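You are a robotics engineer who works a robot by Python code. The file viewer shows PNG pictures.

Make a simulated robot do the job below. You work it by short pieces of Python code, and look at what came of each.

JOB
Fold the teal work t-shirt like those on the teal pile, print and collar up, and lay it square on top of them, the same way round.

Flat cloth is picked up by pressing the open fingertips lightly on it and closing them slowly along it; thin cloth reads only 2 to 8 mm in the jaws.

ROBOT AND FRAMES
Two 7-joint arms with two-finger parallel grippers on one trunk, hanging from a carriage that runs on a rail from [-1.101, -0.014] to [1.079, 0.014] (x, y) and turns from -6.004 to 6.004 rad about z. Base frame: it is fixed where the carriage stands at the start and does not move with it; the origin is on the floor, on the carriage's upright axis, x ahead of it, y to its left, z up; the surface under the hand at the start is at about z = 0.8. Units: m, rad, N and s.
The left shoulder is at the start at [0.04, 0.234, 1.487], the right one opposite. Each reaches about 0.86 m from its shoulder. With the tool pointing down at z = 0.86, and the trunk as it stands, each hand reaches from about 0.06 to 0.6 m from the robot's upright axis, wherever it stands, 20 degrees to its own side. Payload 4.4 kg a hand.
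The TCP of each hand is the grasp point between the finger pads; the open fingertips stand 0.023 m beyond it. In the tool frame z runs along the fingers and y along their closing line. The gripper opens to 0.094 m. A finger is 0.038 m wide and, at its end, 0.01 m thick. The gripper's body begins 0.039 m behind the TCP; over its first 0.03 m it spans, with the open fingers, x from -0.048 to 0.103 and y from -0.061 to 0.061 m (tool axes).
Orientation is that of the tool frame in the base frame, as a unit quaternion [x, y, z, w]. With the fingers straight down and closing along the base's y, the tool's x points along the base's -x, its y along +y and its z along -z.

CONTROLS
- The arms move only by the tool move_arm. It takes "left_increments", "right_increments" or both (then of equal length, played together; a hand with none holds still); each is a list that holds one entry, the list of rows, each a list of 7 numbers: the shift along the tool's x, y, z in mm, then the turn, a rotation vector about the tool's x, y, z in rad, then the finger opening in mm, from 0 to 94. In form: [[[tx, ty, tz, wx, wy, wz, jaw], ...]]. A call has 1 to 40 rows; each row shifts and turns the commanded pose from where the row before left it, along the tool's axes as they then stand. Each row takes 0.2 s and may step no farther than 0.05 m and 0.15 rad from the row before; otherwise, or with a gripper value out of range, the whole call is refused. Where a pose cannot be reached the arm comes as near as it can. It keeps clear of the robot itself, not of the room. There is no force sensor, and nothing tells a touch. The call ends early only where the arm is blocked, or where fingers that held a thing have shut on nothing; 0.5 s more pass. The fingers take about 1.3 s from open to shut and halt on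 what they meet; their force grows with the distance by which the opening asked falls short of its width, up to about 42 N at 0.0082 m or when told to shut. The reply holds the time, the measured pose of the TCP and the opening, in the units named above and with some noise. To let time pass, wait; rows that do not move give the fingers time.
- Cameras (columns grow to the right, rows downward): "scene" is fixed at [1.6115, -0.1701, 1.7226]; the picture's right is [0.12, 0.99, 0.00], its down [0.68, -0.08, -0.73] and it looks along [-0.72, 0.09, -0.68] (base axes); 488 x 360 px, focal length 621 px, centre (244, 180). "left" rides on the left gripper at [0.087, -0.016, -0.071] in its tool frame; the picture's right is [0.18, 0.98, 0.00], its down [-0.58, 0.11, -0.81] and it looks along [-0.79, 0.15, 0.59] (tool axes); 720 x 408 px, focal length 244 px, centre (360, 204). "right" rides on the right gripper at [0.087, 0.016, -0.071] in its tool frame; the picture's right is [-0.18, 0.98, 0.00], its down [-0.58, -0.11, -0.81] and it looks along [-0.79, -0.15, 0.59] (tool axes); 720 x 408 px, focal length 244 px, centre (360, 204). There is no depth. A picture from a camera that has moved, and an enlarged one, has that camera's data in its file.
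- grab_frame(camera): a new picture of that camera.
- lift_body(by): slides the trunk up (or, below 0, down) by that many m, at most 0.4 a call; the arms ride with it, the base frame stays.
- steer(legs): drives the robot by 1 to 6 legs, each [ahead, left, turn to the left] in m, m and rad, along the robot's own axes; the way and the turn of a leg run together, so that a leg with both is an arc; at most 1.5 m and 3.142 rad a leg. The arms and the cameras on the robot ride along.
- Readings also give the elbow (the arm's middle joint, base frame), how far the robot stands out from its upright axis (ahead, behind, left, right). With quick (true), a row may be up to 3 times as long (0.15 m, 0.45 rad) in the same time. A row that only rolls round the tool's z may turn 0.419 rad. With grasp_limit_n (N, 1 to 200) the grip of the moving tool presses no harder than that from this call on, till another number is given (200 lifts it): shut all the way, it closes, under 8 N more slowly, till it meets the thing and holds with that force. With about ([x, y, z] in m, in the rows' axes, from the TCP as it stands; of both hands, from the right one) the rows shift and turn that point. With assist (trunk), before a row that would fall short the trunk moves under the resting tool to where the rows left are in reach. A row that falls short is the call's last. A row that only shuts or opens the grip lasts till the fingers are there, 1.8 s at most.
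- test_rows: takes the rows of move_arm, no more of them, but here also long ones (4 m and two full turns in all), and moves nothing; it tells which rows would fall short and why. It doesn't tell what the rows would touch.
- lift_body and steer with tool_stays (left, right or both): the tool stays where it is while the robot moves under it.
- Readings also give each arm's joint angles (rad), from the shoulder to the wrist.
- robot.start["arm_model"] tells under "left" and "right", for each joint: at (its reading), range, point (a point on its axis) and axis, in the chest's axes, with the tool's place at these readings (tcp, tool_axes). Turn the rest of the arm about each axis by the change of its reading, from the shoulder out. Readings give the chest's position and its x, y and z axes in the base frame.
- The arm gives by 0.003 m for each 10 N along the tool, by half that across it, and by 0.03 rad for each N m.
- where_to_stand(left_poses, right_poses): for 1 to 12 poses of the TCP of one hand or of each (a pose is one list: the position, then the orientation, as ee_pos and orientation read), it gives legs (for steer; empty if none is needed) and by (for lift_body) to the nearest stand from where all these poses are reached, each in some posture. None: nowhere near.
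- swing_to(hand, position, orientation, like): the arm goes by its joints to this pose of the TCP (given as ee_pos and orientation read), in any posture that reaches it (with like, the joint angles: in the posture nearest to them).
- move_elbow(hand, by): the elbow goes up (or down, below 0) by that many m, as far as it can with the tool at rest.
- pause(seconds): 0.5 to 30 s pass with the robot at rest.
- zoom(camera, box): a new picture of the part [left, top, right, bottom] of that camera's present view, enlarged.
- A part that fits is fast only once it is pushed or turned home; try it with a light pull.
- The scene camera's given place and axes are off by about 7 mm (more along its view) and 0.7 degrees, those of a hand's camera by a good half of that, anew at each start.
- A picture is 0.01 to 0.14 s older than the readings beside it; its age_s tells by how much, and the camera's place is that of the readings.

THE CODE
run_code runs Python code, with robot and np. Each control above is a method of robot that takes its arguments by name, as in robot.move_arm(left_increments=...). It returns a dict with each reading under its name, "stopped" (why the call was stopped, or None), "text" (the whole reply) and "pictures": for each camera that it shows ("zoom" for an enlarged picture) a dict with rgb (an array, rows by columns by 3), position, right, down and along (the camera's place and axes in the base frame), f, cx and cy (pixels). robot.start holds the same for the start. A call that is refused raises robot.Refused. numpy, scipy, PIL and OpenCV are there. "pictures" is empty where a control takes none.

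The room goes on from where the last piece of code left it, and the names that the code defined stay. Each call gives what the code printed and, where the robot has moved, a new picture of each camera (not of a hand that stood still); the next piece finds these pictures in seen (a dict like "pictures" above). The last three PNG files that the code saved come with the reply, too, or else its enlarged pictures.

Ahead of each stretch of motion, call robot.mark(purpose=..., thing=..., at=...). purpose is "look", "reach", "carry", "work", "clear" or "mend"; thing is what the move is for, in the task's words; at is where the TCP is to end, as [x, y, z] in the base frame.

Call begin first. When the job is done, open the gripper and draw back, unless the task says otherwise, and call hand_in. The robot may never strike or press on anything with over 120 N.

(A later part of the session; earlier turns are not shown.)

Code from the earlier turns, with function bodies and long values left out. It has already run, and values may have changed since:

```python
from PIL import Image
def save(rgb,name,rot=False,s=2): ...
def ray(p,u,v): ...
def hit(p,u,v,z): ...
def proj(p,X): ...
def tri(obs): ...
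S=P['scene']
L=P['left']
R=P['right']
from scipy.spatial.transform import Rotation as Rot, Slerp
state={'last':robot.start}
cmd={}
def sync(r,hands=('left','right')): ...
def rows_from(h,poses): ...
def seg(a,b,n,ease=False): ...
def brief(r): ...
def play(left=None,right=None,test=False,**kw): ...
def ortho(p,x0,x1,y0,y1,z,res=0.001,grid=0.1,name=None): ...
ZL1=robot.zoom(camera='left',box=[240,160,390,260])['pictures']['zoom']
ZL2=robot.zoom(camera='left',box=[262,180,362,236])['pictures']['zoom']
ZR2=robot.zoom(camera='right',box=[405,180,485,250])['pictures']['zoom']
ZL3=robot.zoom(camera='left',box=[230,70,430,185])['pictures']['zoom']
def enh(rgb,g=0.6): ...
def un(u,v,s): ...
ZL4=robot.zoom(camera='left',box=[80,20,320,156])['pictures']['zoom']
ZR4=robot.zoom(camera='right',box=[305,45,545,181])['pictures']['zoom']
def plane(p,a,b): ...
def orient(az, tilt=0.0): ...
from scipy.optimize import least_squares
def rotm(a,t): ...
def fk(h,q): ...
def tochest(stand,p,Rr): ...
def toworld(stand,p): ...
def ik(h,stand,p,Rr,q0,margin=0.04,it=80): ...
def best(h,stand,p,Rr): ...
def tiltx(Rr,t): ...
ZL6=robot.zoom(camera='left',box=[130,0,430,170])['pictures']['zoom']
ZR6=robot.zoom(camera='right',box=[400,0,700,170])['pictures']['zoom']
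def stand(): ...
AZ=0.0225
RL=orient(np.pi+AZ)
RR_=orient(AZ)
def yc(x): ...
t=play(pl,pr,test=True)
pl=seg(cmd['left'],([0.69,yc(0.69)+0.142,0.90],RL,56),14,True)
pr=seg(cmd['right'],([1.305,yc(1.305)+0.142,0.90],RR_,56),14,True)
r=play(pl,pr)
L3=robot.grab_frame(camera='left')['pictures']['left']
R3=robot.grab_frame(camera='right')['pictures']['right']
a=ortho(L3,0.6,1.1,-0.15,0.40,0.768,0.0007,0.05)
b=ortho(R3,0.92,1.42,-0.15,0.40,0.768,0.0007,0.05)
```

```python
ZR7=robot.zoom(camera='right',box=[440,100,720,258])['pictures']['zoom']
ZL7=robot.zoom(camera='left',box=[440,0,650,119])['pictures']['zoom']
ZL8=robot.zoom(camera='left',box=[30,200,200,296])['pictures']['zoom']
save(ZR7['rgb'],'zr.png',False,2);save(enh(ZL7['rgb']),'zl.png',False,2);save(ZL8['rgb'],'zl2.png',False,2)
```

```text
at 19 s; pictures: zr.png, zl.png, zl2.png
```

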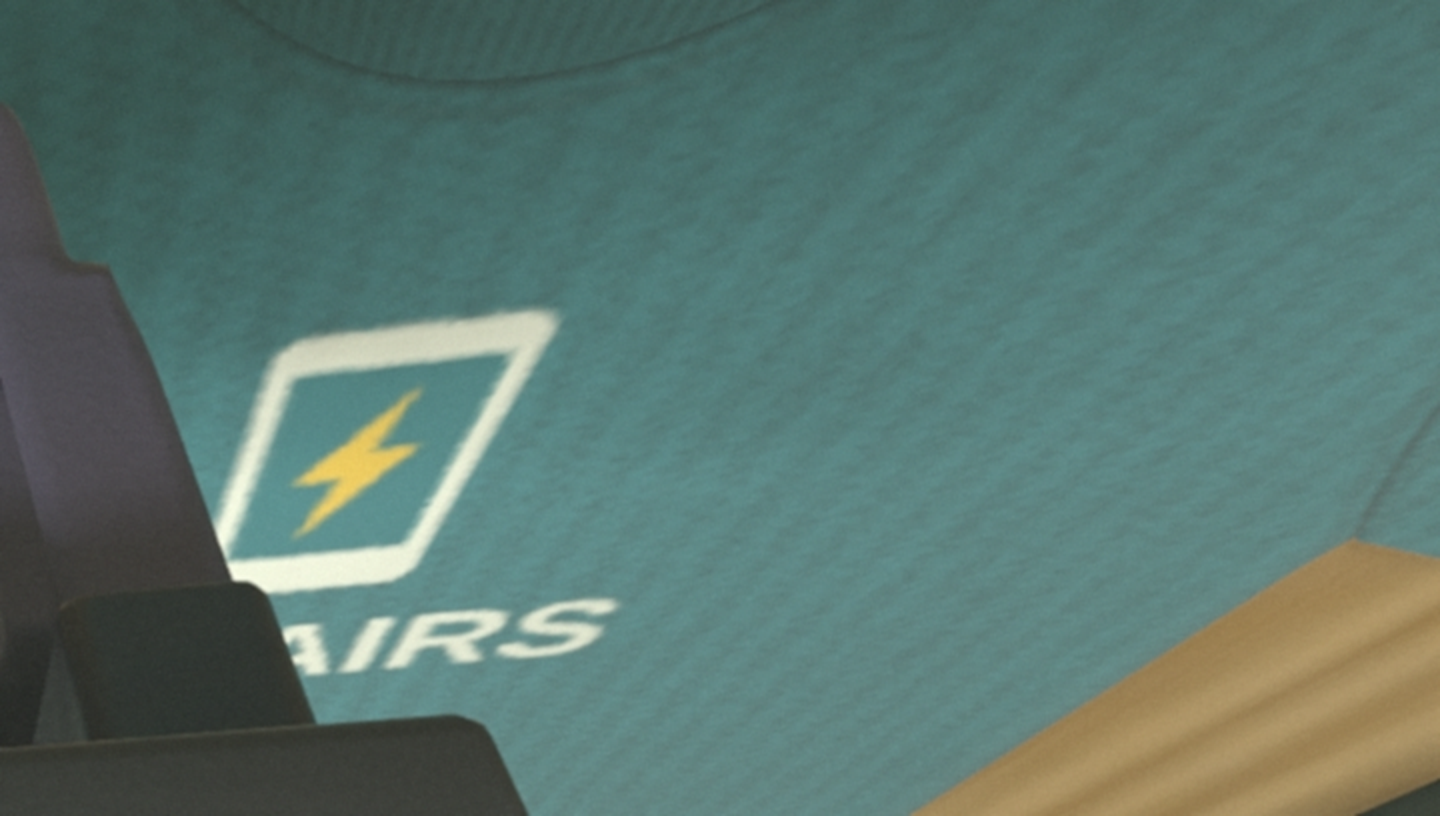

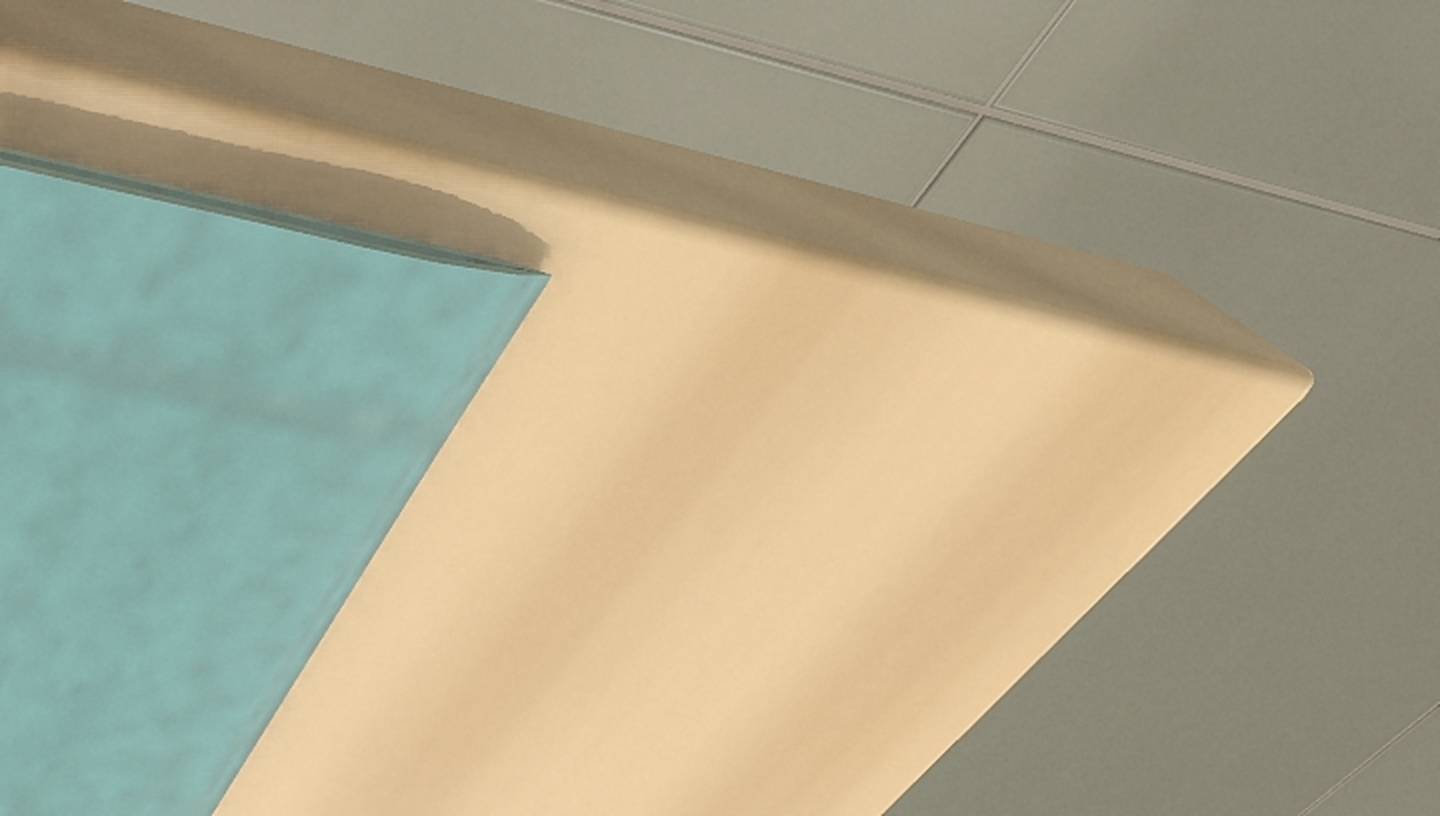

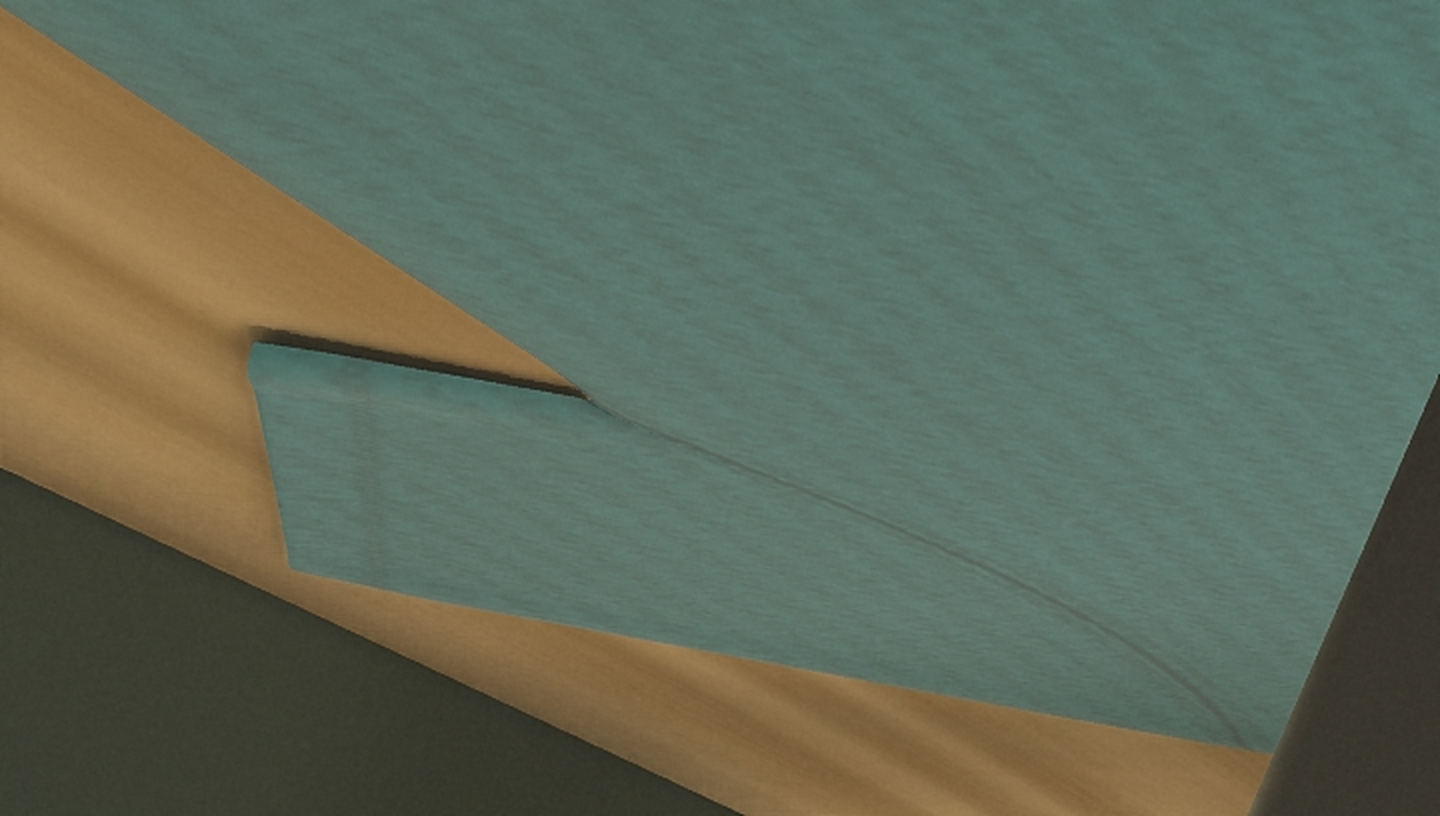

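```python
def h2(u,v): return (u/2,v/2)
OBS={
 'pit-':[('left',ZL4,*un(1125,566,2)),('right',ZR4,*un(1134,481,2)),('right',ZR7,*h2(1355,539)),('left',ZL8,*h2(588,398))],
 'slvlow-':[('left',ZL4,*un(1326,655,2)),('right',ZR4,*un(1270,503,2)),('left',ZL8,*h2(254,341))],
 'tip-':[('left',ZL4,*un(1327,306,2)),('right',ZR4,*un(1359,187,2)),('left',ZL8,*h2(290,568))],
 'sh-':[('left',ZL4,*un(736,27,2)),('right',ZR4,*un(948,69,2)),('left',ZL8,*h2(1247,749))],
 'boltlo':[('left',ZL4,*un(297,313,2)),('right',ZR4,*un(421,488,2)),('left',ZL3,*un(1142,577,2)),('right',ZR7,*h2(295,540))],
 'bolthi':[('left',ZL4,*un(311,198,2)),('left',ZL3,*un(1157,441,2)),('right',ZR7,*h2(423,387))],
 'sh+':[('left',ZL3,*un(570,117,2)),('right',R3,*un(868,612,2))],
 'pit+':[('left',ZL3,*un(355,620,2)),('right',R3,*un(789,341,2)),('scene',S,464,347)],
 'hem+':[('left',ZL7,*h2(552,274)),('left',L,*un(686,510,2)),('scene',S,1165/3,556/3)],
 'hem-':[('left',L,*un(1336,586,2)),('right',R,*un(662,511,2)),('scene',S,492/3,632/3)],
 'tab+':[('left',ZL7,*h2(1316,378)),('left',L,*un(587,506,2)),('scene',S,1277/3,544/3)],
 'tab-':[('right',R3,*un(203,226,2)),('scene',S,273/3,644/3)],
 'tabfar+':[('left',ZL6,*un(183,72,2)),('right',ZR6,*un(443,260,2))],
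 'p_bolthi':[('left',ZL6,*un(693,671,2)),('right',ZR6,*un(808,770,2)),('left',ZL2,*un(878,204,2))],
 'p_boltlo':[('left',ZL6,*un(543,605,2)),('right',ZR6,*un(652,772,2)),('left',ZL2,*un(674,173,2))],
 'p_neckfar':[('left',ZL6,*un(1136,543,2)),('right',ZR6,*un(1355,452,2)),('right',ZR2,*un(990,218,2))],
 'p_neckfar2':[('left',ZL6,*un(1141,574,2)),('right',ZR6,*un(1382,474,2)),('right',ZR2,*un(1023,270,2))],
 'p_Rtop':[('left',ZL6,*un(452,379,2)),('right',ZR6,*un(620,537,2)),('left',ZL1,*un(476,144,1.5))],
 'p_Rbot':[('left',ZL6,*un(386,365,2)),('right',ZR6,*un(532,548,2)),('left',ZL1,*un(433,140,1.5))],
}
CAL={c:np.zeros(6) for c in('left','right','scene')}
def fix(c,p,cal=None):
    k=CAL[c] if cal is None else cal[c]
    M=np.array([p['right'],p['down'],p['along']],float).T
    M2=M@Rot.from_rotvec(k[3:]).as_matrix()
    q=dict(p);q['position']=np.array(p['position'])+M@k[:3];q['right'],q['down'],q['along']=M2.T
    return q
flat=['pit-','slvlow-','tip-','sh-','boltlo','bolthi','sh+','pit+','hem+','hem-']
def bundle():
    names=list(OBS);X0=np.array([tri([o[1:] for o in OBS[n]])[0] for n in names])
    def res(x):
        cal={c:x[6*i:6*i+6] for i,c in enumerate(('left','right','scene'))};X=x[19:].reshape(-1,3);e=[]
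        for n,Xp in zip(names,X):
            for c,p,u,v in OBS[n]:
                sig=0.7+p['f']*0.0012
                e+=list((proj(fix(c,p,cal),Xp)-[u,v])/sig)
            if n in flat: e.append((Xp[2]-x[18]+(0 if 'bolt' in n else 0.001))/0.001)
            if n.startswith('tab'): e.append((Xp[2]-x[18]+0.005)/0.002)
        for c,s in(('left',1),('right',1),('scene',1.8)):
            e+=list(cal[c][:3]/(0.003*s))+list(cal[c][3:]/(0.005*s))
        return np.array(e)
    o=least_squares(res,np.r_[np.zeros(18),0.78,X0.ravel()],loss='soft_l1')
    for i,c in enumerate(('left','right','scene')): CAL[c]=o.x[6*i:6*i+6];print(c,CAL[c])
    C=np.linalg.inv(o.jac.T@o.jac)
    print('cloth top z',o.x[18],'+-',C[18,18]**.5,'rms',np.sqrt((o.fun**2).mean()))
    return dict(zip(names,o.x[19:].reshape(-1,3)))
PT=bundle()
for n,X in PT.items(): print(n,X,[np.round(proj(fix(c,p),X)-[u,v],1).tolist() for c,p,u,v in OBS[n]])
```

```text
left [ 0.0002 -0.0006 -0.002   0.002  -0.0079  0.0005]
right [ 0.0003  0.0001  0.0019  0.0031 -0.0039 -0.0053]
scene [-0.0009 -0.002  -0.      0.0133 -0.0066  0.0008]
cloth top z 0.7851914045967368 +- 0.0025940095949994737 rms 0.42281235021400976
pit- [ 1.0758 -0.2267  0.7831] [[0.1, -0.7], [-0.1, 0.6], [-0.1, 0.1], [-0.2, 1.7]]
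slvlow- [ 1.0576 -0.2734  0.7839] [[0.7, -0.1], [0.4, 0.3], [-0.9, 0.2]]
tip- [ 1.1934 -0.3544  0.7845] [[0.2, 0.2], [-1.2, -0.6], [0.4, -0.1]]
sh- [ 1.3016 -0.1817  0.7842] [[0.1, -0.6], [-1.9, -0.3], [1.1, 1.3]]
boltlo [1.1188 0.0318 0.7857] [[-0.0, -0.4], [0.7, -0.3], [-0.2, 0.1], [0.2, -0.6]]
bolthi [1.1719 0.0207 0.7856] [[0.3, -0.4], [-0.6, 0.0], [-0.1, -0.3]]
sh+ [1.2919 0.2416 0.784 ] [[0.5, 0.9], [0.2, 0.1]]
pit+ [1.061  0.274  0.7838] [[-0.6, -0.1], [-0.3, 0.9], [0.3, 0.3]]
hem+ [0.6456 0.2623 0.7845] [[-0.2, -0.0], [1.0, -0.3], [-0.1, -0.0]]
hem- [ 0.6615 -0.2335  0.7842] [[0.2, -0.6], [-0.1, 0.7], [0.0, -0.4]]
tab+ [0.6386 0.3497 0.7805] [[-0.1, -0.0], [0.6, 0.1], [-0.6, -0.1]]
tab- [ 0.6513 -0.3882  0.7801] [[0.0, 0.0], [0.1, -0.1]]
tabfar+ [1.8294 0.3647 0.7808] [[0.5, -0.2], [-0.4, 0.0]]
p_bolthi [1.5694 0.096  0.8142] [[-0.1, 0.9], [0.2, -0.5], [-1.0, -1.0]]
p_boltlo [1.5798 0.1484 0.8113] [[-0.1, -1.3], [0.4, 1.5], [0.2, -0.8]]
p_neckfar [ 1.6498 -0.0775  0.8034] [[-0.3, -0.2], [0.1, 0.6], [0.9, -1.1]]
p_neckfar2 [ 1.6483 -0.0862  0.7837] [[-0.0, -0.0], [-0.1, 0.0], [0.4, -0.1]]
p_Rtop [1.657  0.191  0.8166] [[0.1, 0.4], [0.2, -0.1], [-1.0, -0.8]]
p_Rbot [1.657  0.2195 0.818 ] [[0.5, 0.6], [-0.3, -0.7], [-0.8, 0.4]]
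at 19 s; pictures: none, as the robot has not moved
```

```python
Sf,Lf=fix('scene',S),fix('left',L)
for a,b in(((1053,466),(765,546)),((936,487),(905,547)),((912,446),(919,622))):
    X,e=tri([(Sf,a[0]/3,a[1]/3),(Lf,*un(*b,2))]);print('meter',X,e)
AZ=0.024
RL=orient(np.pi+AZ);RR_=orient(AZ)
def yc(x): return 0.0144+AZ*(x-0.6535)
A1=np.array([0.673,yc(0.673)+0.142,0.814]);B1=np.array([1.29,yc(1.29)+0.142,0.814])
if X[2]<0.84:
    robot.mark(purpose='reach',thing='teal t-shirt, fold line of its first side',at=[float(B1[0]),float(B1[1]),0.805])
    r=play(seg(cmd['left'],(A1,RL,56),5,True),seg(cmd['right'],(B1,RR_,56),5,True));brief(r)
    ZL9=robot.zoom(camera='left',box=[230,60,490,207])['pictures']['zoom']
    ZR9=robot.zoom(camera='right',box=[230,60,490,207])['pictures']['zoom']
    save(ZL9['rgb'],'zl.png',True,1.5);save(ZR9['rgb'],'zr.png',True,1.5)
```

```text
meter [0.5858 0.1883 0.8293] [array([ 0.2, -0. ]), array([-0.3, -0.1])]
meter [0.6008 0.0953 0.8317] [array([-0.4, -0.1]), array([0.7, 0.2])]
meter [0.5481 0.0902 0.8274] [array([0.6, 0.1]), array([-1.2, -0.5])]
t 20.1 stopped None
left [0.6735, 0.1556, 0.8133] [-0.012, 1.0, -0.001, 0.001] open 0.0554 elbow [0.559, 0.04, 1.259] q [-0.01, 0.733, -1.183, 1.258, 0.449, -0.607, -0.693]
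right [1.2902, 0.1705, 0.8136] [1.0, 0.011, 0.0, 0.0] open 0.0551 elbow [1.425, 0.007, 1.225] q [-0.262, 0.511, -0.737, 1.323, 0.25, -0.796, -0.867]
base [1.0234, 0.0137, 1.617] chest [1.0243, 0.0128, 1.5564] out [0.29, 0.11, 0.54, 0.48]
at 20 s; pictures: scene, right, left, zl.png, zr.png
```

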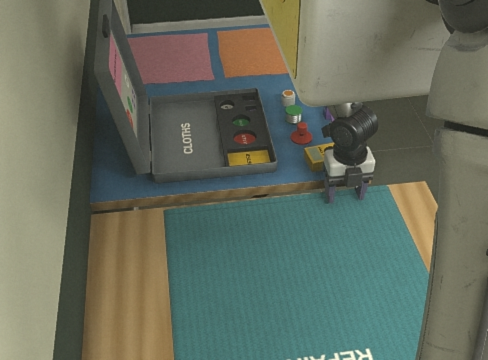

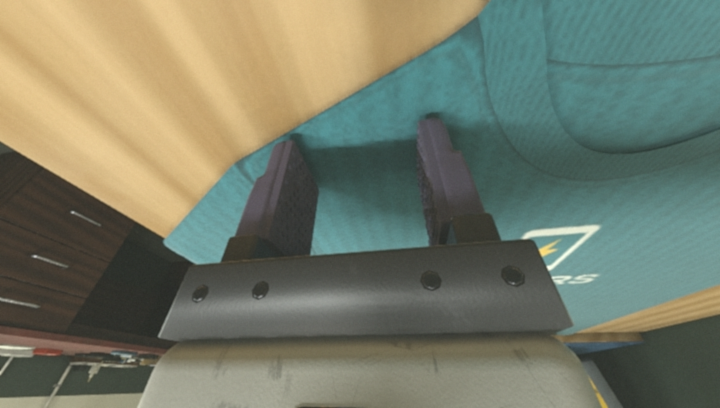

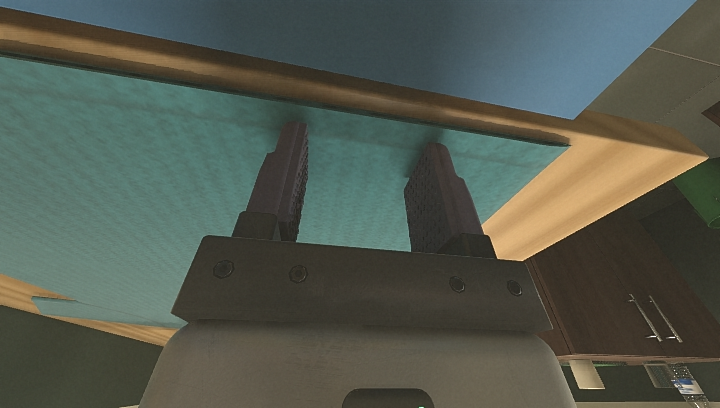

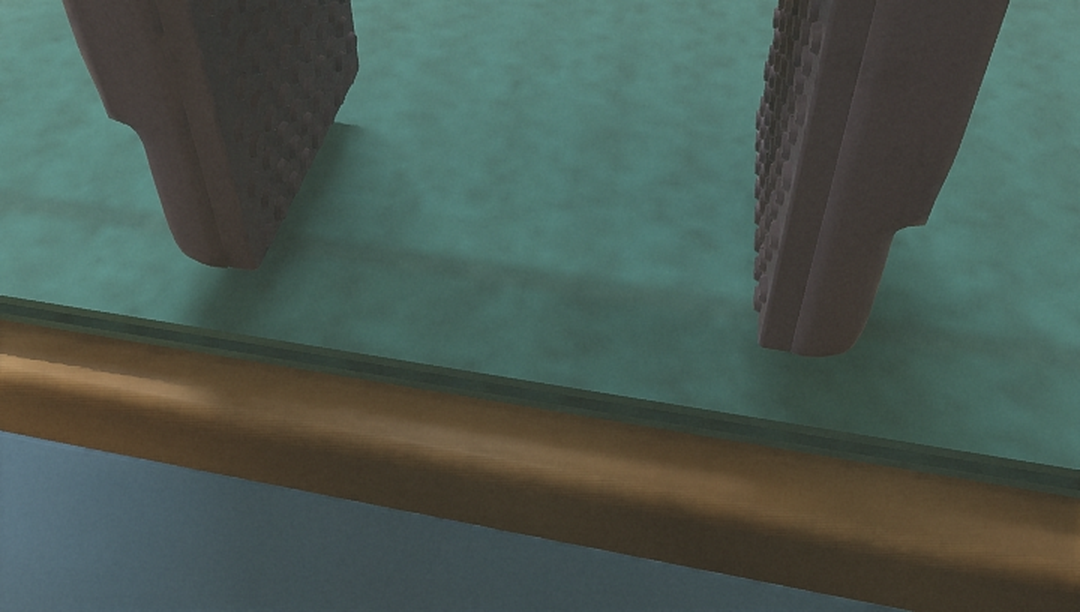

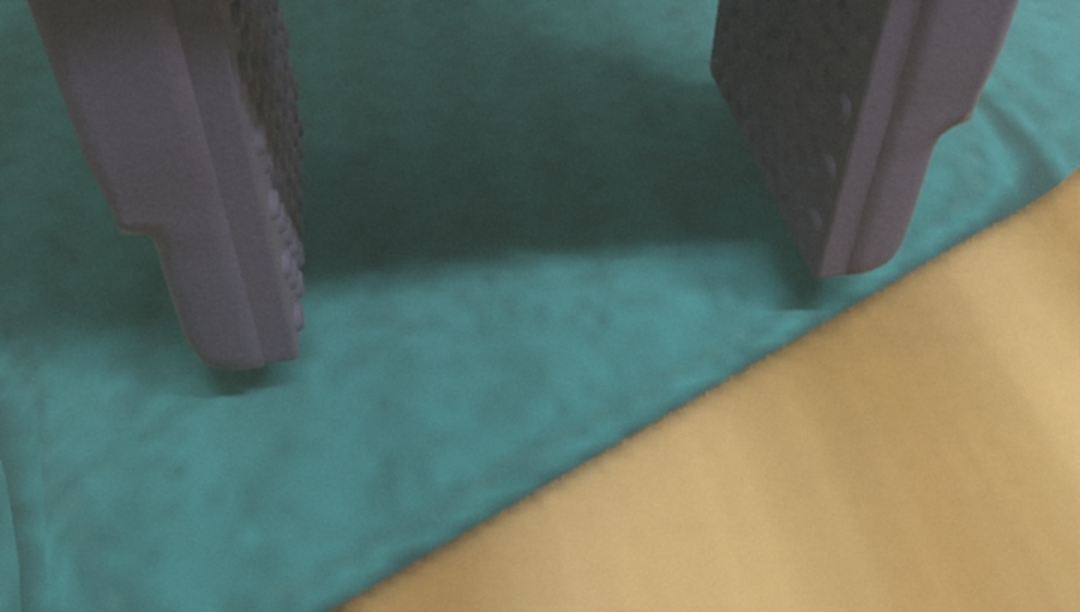

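```python
A1[0]=0.671
def press(zs,lagmax=0.0014):
    done={'left':False,'right':False}
    for z in zs:
        a={}
        for h in done:
            if not done[h]:
                p=cmd[h][0].copy();p[2]=z
                if h=='left' and 'first' not in state: p[0]=A1[0];state['first']=1
                a[h]=[(p,cmd[h][1],cmd[h][2])]
        if not a: break
        r=play(a.get('left'),a.get('right'))
        for h in a:
            lag=r[h+'_ee_pos'][2]-z
            print(h,'cmd',z,'meas',r[h+'_ee_pos'],'lag %.4f'%lag, r[h+'_orientation'])
            if lag>lagmax: done[h]=True
    return r
r=press([0.807,0.804],0.0008)
ZL9=robot.zoom(camera='left',box=[230,60,490,207])['pictures']['zoom']
ZR9=robot.zoom(camera='right',box=[230,60,490,207])['pictures']['zoom']
save(ZL9['rgb'],'zl.png',True,1.5);save(ZR9['rgb'],'zr.png',True,1.5)
```

```text
left cmd 0.807 meas [0.6712, 0.1564, 0.8067] lag -0.0003 [-0.013, 1.0, -0.001, 0.001]
right cmd 0.807 meas [1.2912, 0.1707, 0.8073] lag 0.0003 [1.0, 0.011, 0.0, -0.001]
left cmd 0.804 meas [0.6715, 0.1565, 0.8057] lag 0.0017 [-0.013, 1.0, -0.001, 0.001]
right cmd 0.804 meas [1.2911, 0.1707, 0.8055] lag 0.0015 [1.0, 0.011, 0.0, 0.0]
at 21 s; pictures: scene, right, left, zl.png, zr.png
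```

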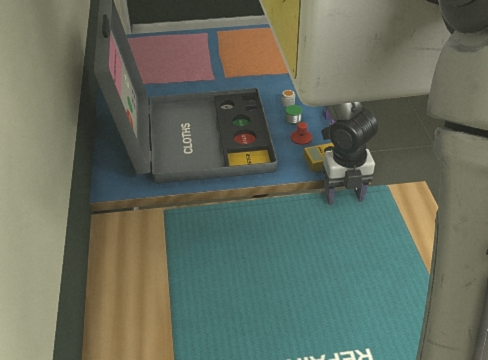

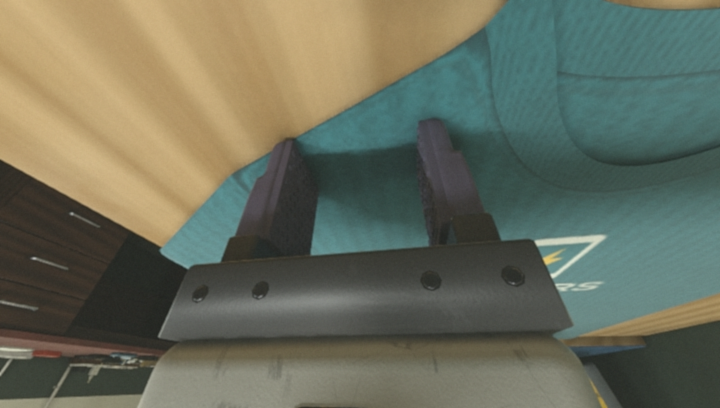

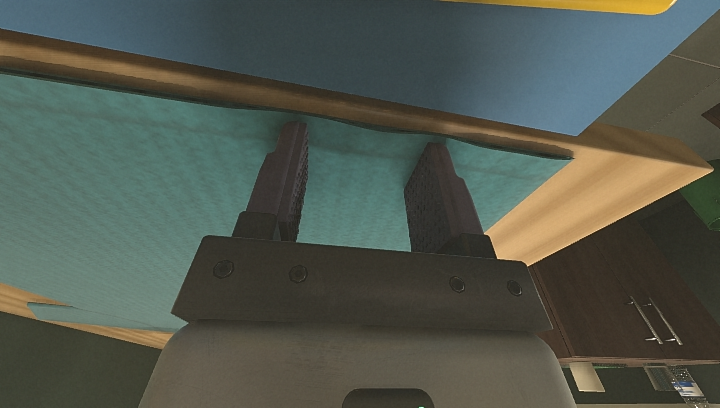

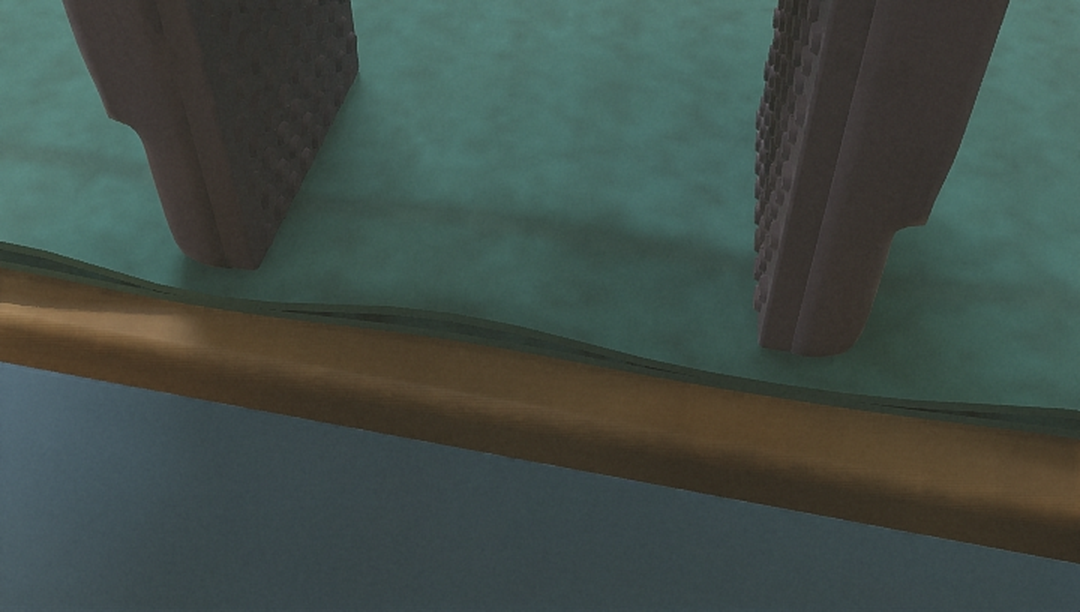

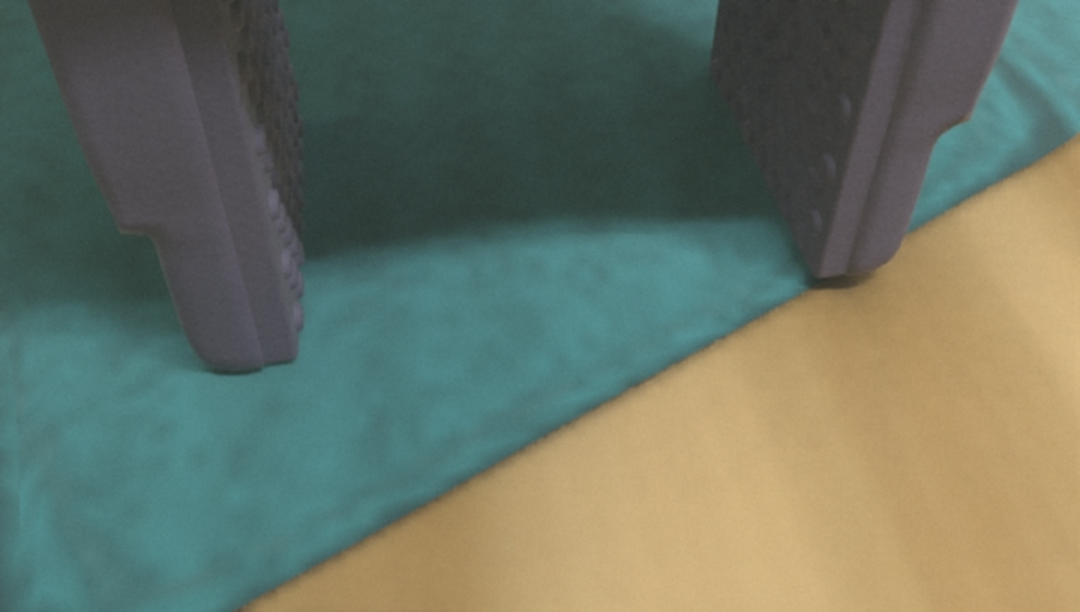

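```python
def jaws(h,vals): return [(cmd[h][0].copy(),cmd[h][1],v) for v in vals]
vals=[49,42,35,28,21,14,7,0]
r=play(jaws('left',vals),jaws('right',vals));brief(r)
def zz(box=[230,60,490,207],g=0.8):
    a=robot.zoom(camera='left',box=box)['pictures']['zoom'];b=robot.zoom(camera='right',box=box)['pictures']['zoom']
    save(enh(a['rgb'],g),'zl.png',True,1.5);save(enh(b['rgb'],g),'zr.png',True,1.5);return a,b
_=zz()
```

```text
t 30.7 stopped None
left [0.6714, 0.1562, 0.8057] [-0.012, 1.0, -0.001, -0.002] open 0.0083 elbow [0.565, 0.042, 1.254] q [-0.003, 0.714, -1.187, 1.216, 0.452, -0.588, -0.703]
right [1.2903, 0.1714, 0.8055] [1.0, 0.01, 0.0, 0.003] open 0.0076 elbow [1.419, 0.012, 1.222] q [-0.244, 0.497, -0.745, 1.279, 0.262, -0.777, -0.88]
base [1.0234, 0.0137, 1.617] chest [1.0243, 0.0129, 1.5564] out [0.29, 0.1, 0.54, 0.48]
at 31 s; pictures: scene, right, left, zl.png, zr.png
```

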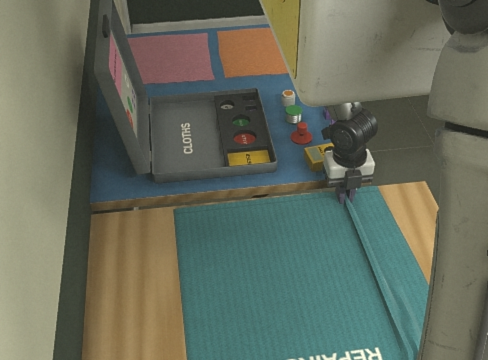

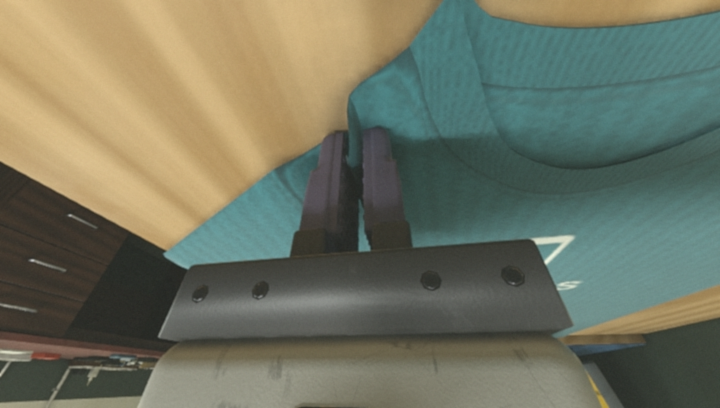

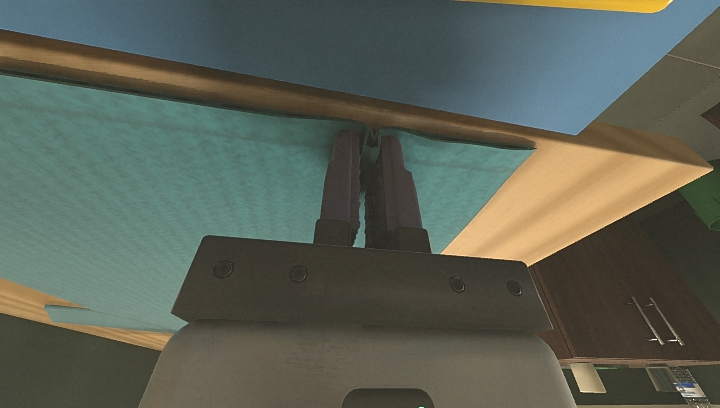

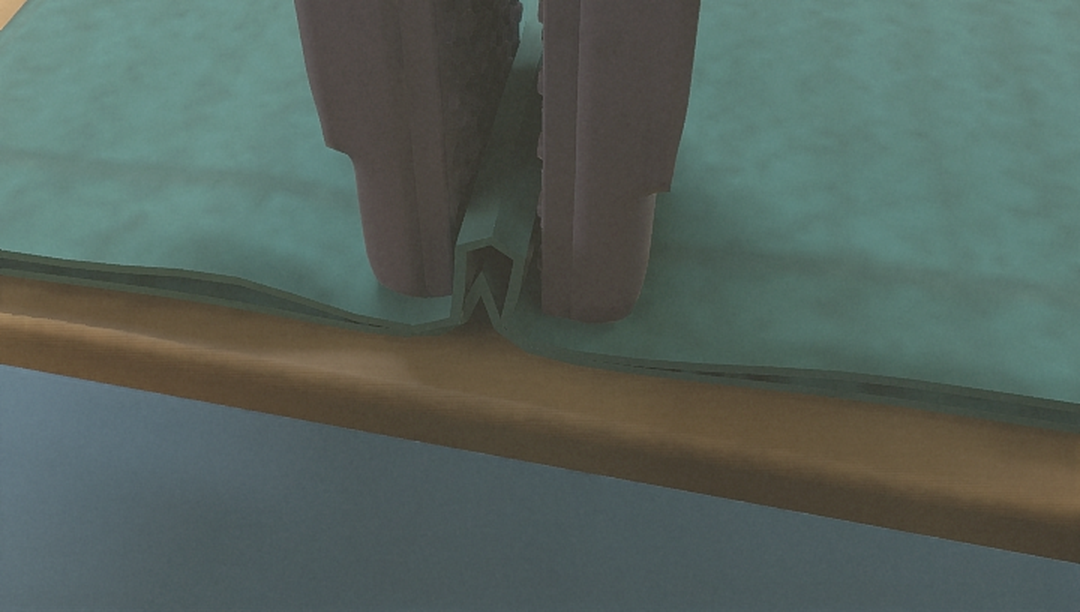

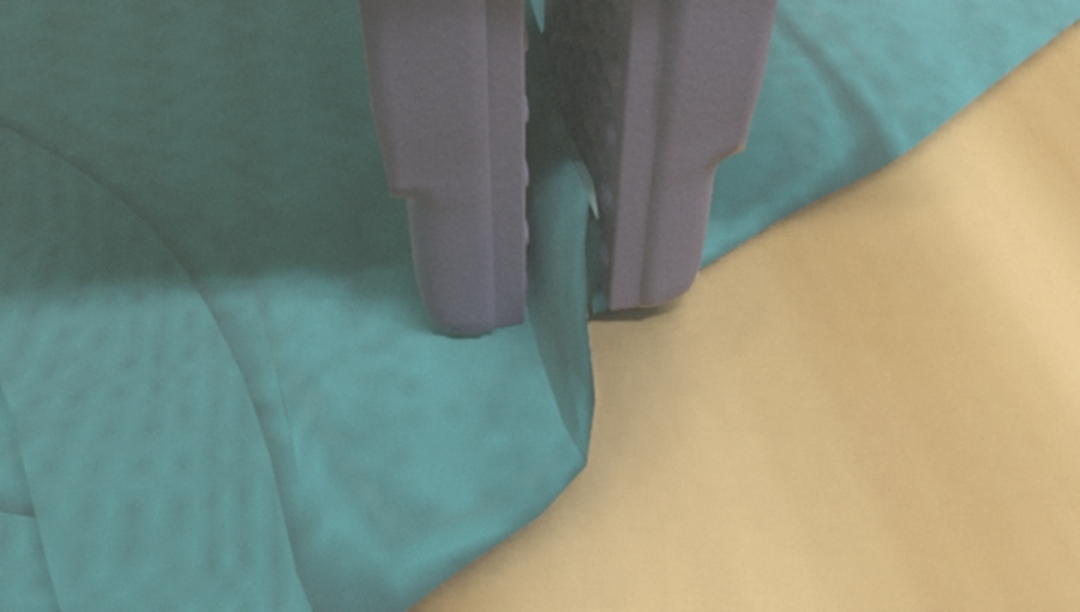

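```python
EY=np.array([-np.sin(AZ),np.cos(AZ),0]);EX=np.array([np.cos(AZ),np.sin(AZ),0]);EZ=np.array([0,0,1.])
A0=cmd['left'][0].copy();B0=cmd['right'][0].copy();A0[2]=B0[2]=0.8055
def both(path,sp=0.002):
    # path rows: (dy,h,tilt,jaw); the hands keep the line taut
    pl=[(A0+EY*dy+EZ*h-EX*sp,Rot.from_rotvec(EX*t)*RL,j) for dy,h,t,j in path]
    pr=[(B0+EY*dy+EZ*h+EX*sp,Rot.from_rotvec(EX*t)*RR_,j) for dy,h,t,j in path]
    return pl,pr
def ease(n): 
    s=np.arange(1,n+1)/n; return 0.4*s+0.6*(0.5-0.5*np.cos(np.pi*s))
path=[(-0.13*s**1.3,0.28*s,0,0) for s in ease(16)]
pl,pr=both(path)
t=play(pl,pr,test=True)
if 'every row is in reach' in t['text']:
    robot.mark(purpose='work',thing='teal t-shirt: fold its first side under',at=[float(x) for x in B0+EY*0.14+EZ*0.012])
    r=play(pl,pr);brief(r)
    save(robot.grab_frame(camera='left')['pictures']['left']['rgb'],'l.png',True);save(robot.grab_frame(camera='right')['pictures']['right']['rgb'],'r.png',True)
    save(robot.grab_frame(camera='scene')['pictures']['scene']['rgb'],'s.png',False,2.5)
```

```text
every row is in reach
t 34.5 stopped None
left [0.6725, 0.0265, 1.0849] [-0.011, 1.0, 0.0, -0.001] open 0.0036 elbow [0.428, -0.008, 1.461] q [-0.471, 1.377, -1.091, 2.351, 0.003, -0.955, -0.117]
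right [1.2954, 0.0418, 1.0862] [1.0, 0.01, 0.0, 0.003] open 0.0036 elbow [1.558, -0.09, 1.392] q [-0.908, 0.944, -0.569, 2.414, -0.002, -1.215, -0.49]
base [1.0234, 0.0137, 1.617] chest [1.0243, 0.0129, 1.5562] out [0.29, 0.2, 0.67, 0.61]
at 35 s; pictures: scene, right, left, l.png, r.png, s.png
```

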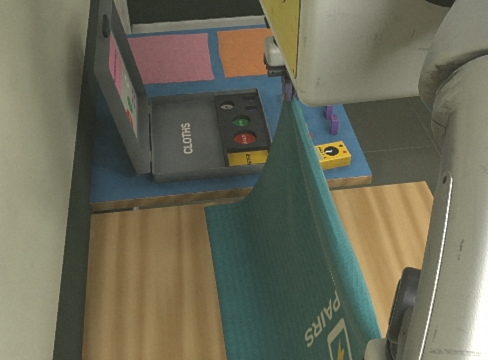

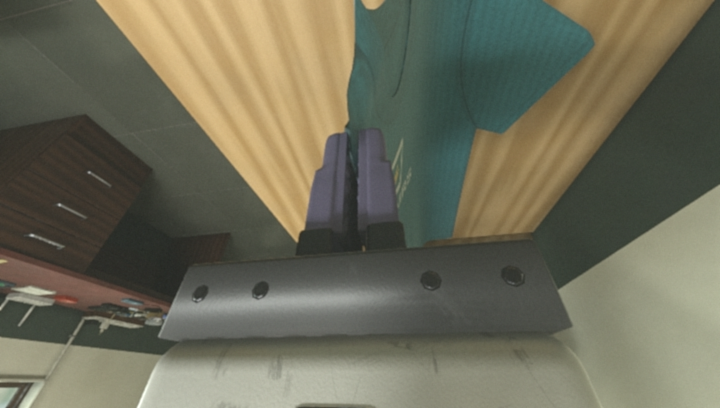

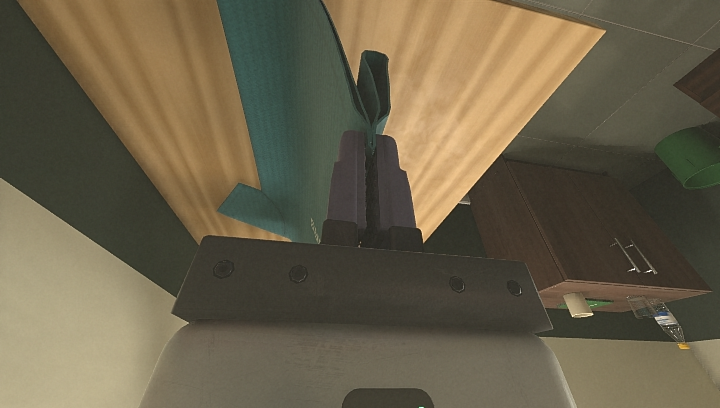

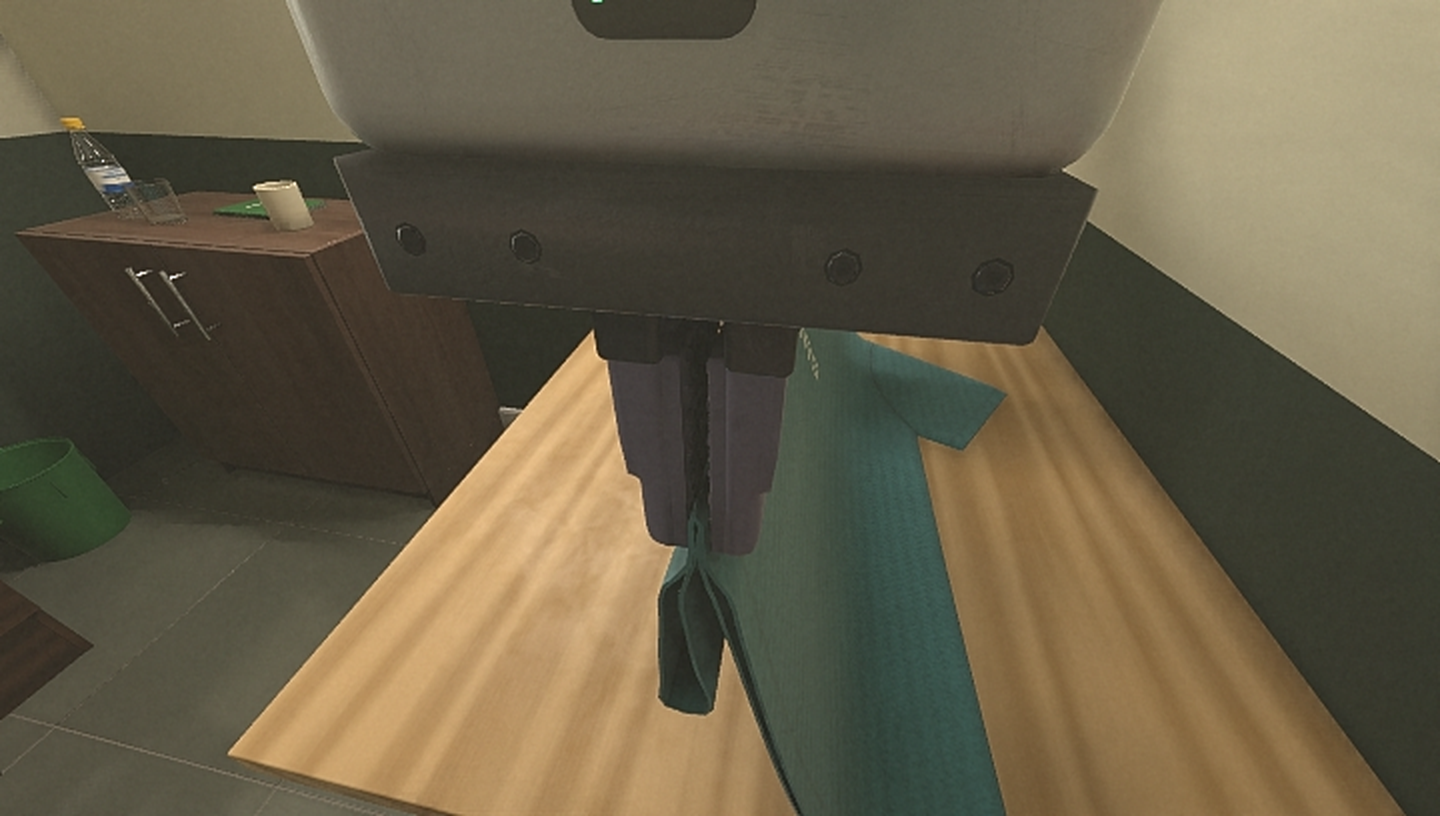

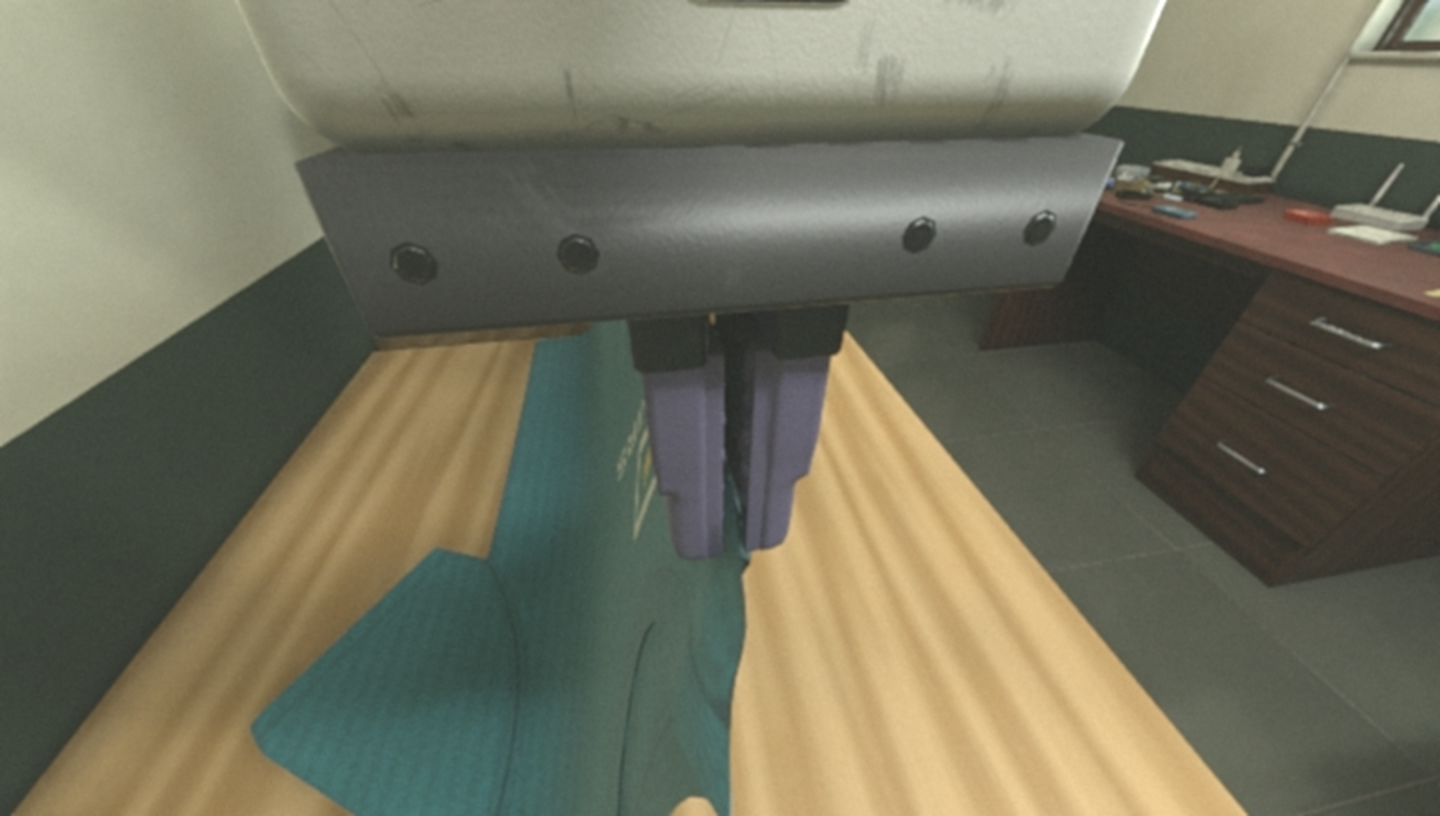

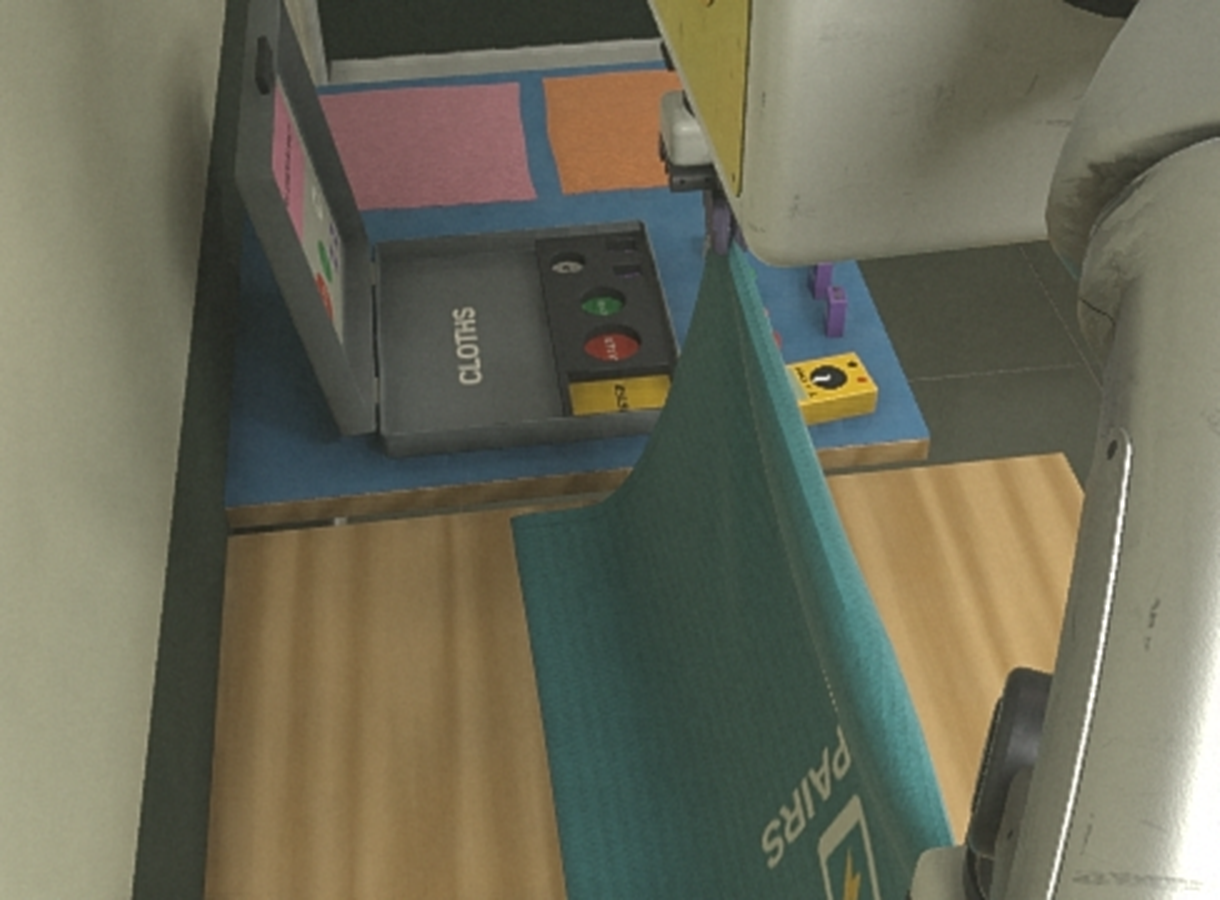

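```python
a=robot.zoom(camera='left',box=[290,30,450,170])['pictures']['zoom'];save(enh(a['rgb'],0.6),'zl.png',True,2)
b=robot.zoom(camera='right',box=[260,0,500,160])['pictures']['zoom'];save(enh(b['rgb'],0.7),'zr.png',True,2)
c=robot.zoom(camera='scene',box=[230,80,420,360])['pictures']['zoom'];save(enh(c['rgb'],0.7),'zs.png',False,2.5)
```

```text
at 35 s; pictures: zl.png, zr.png, zs.png
```

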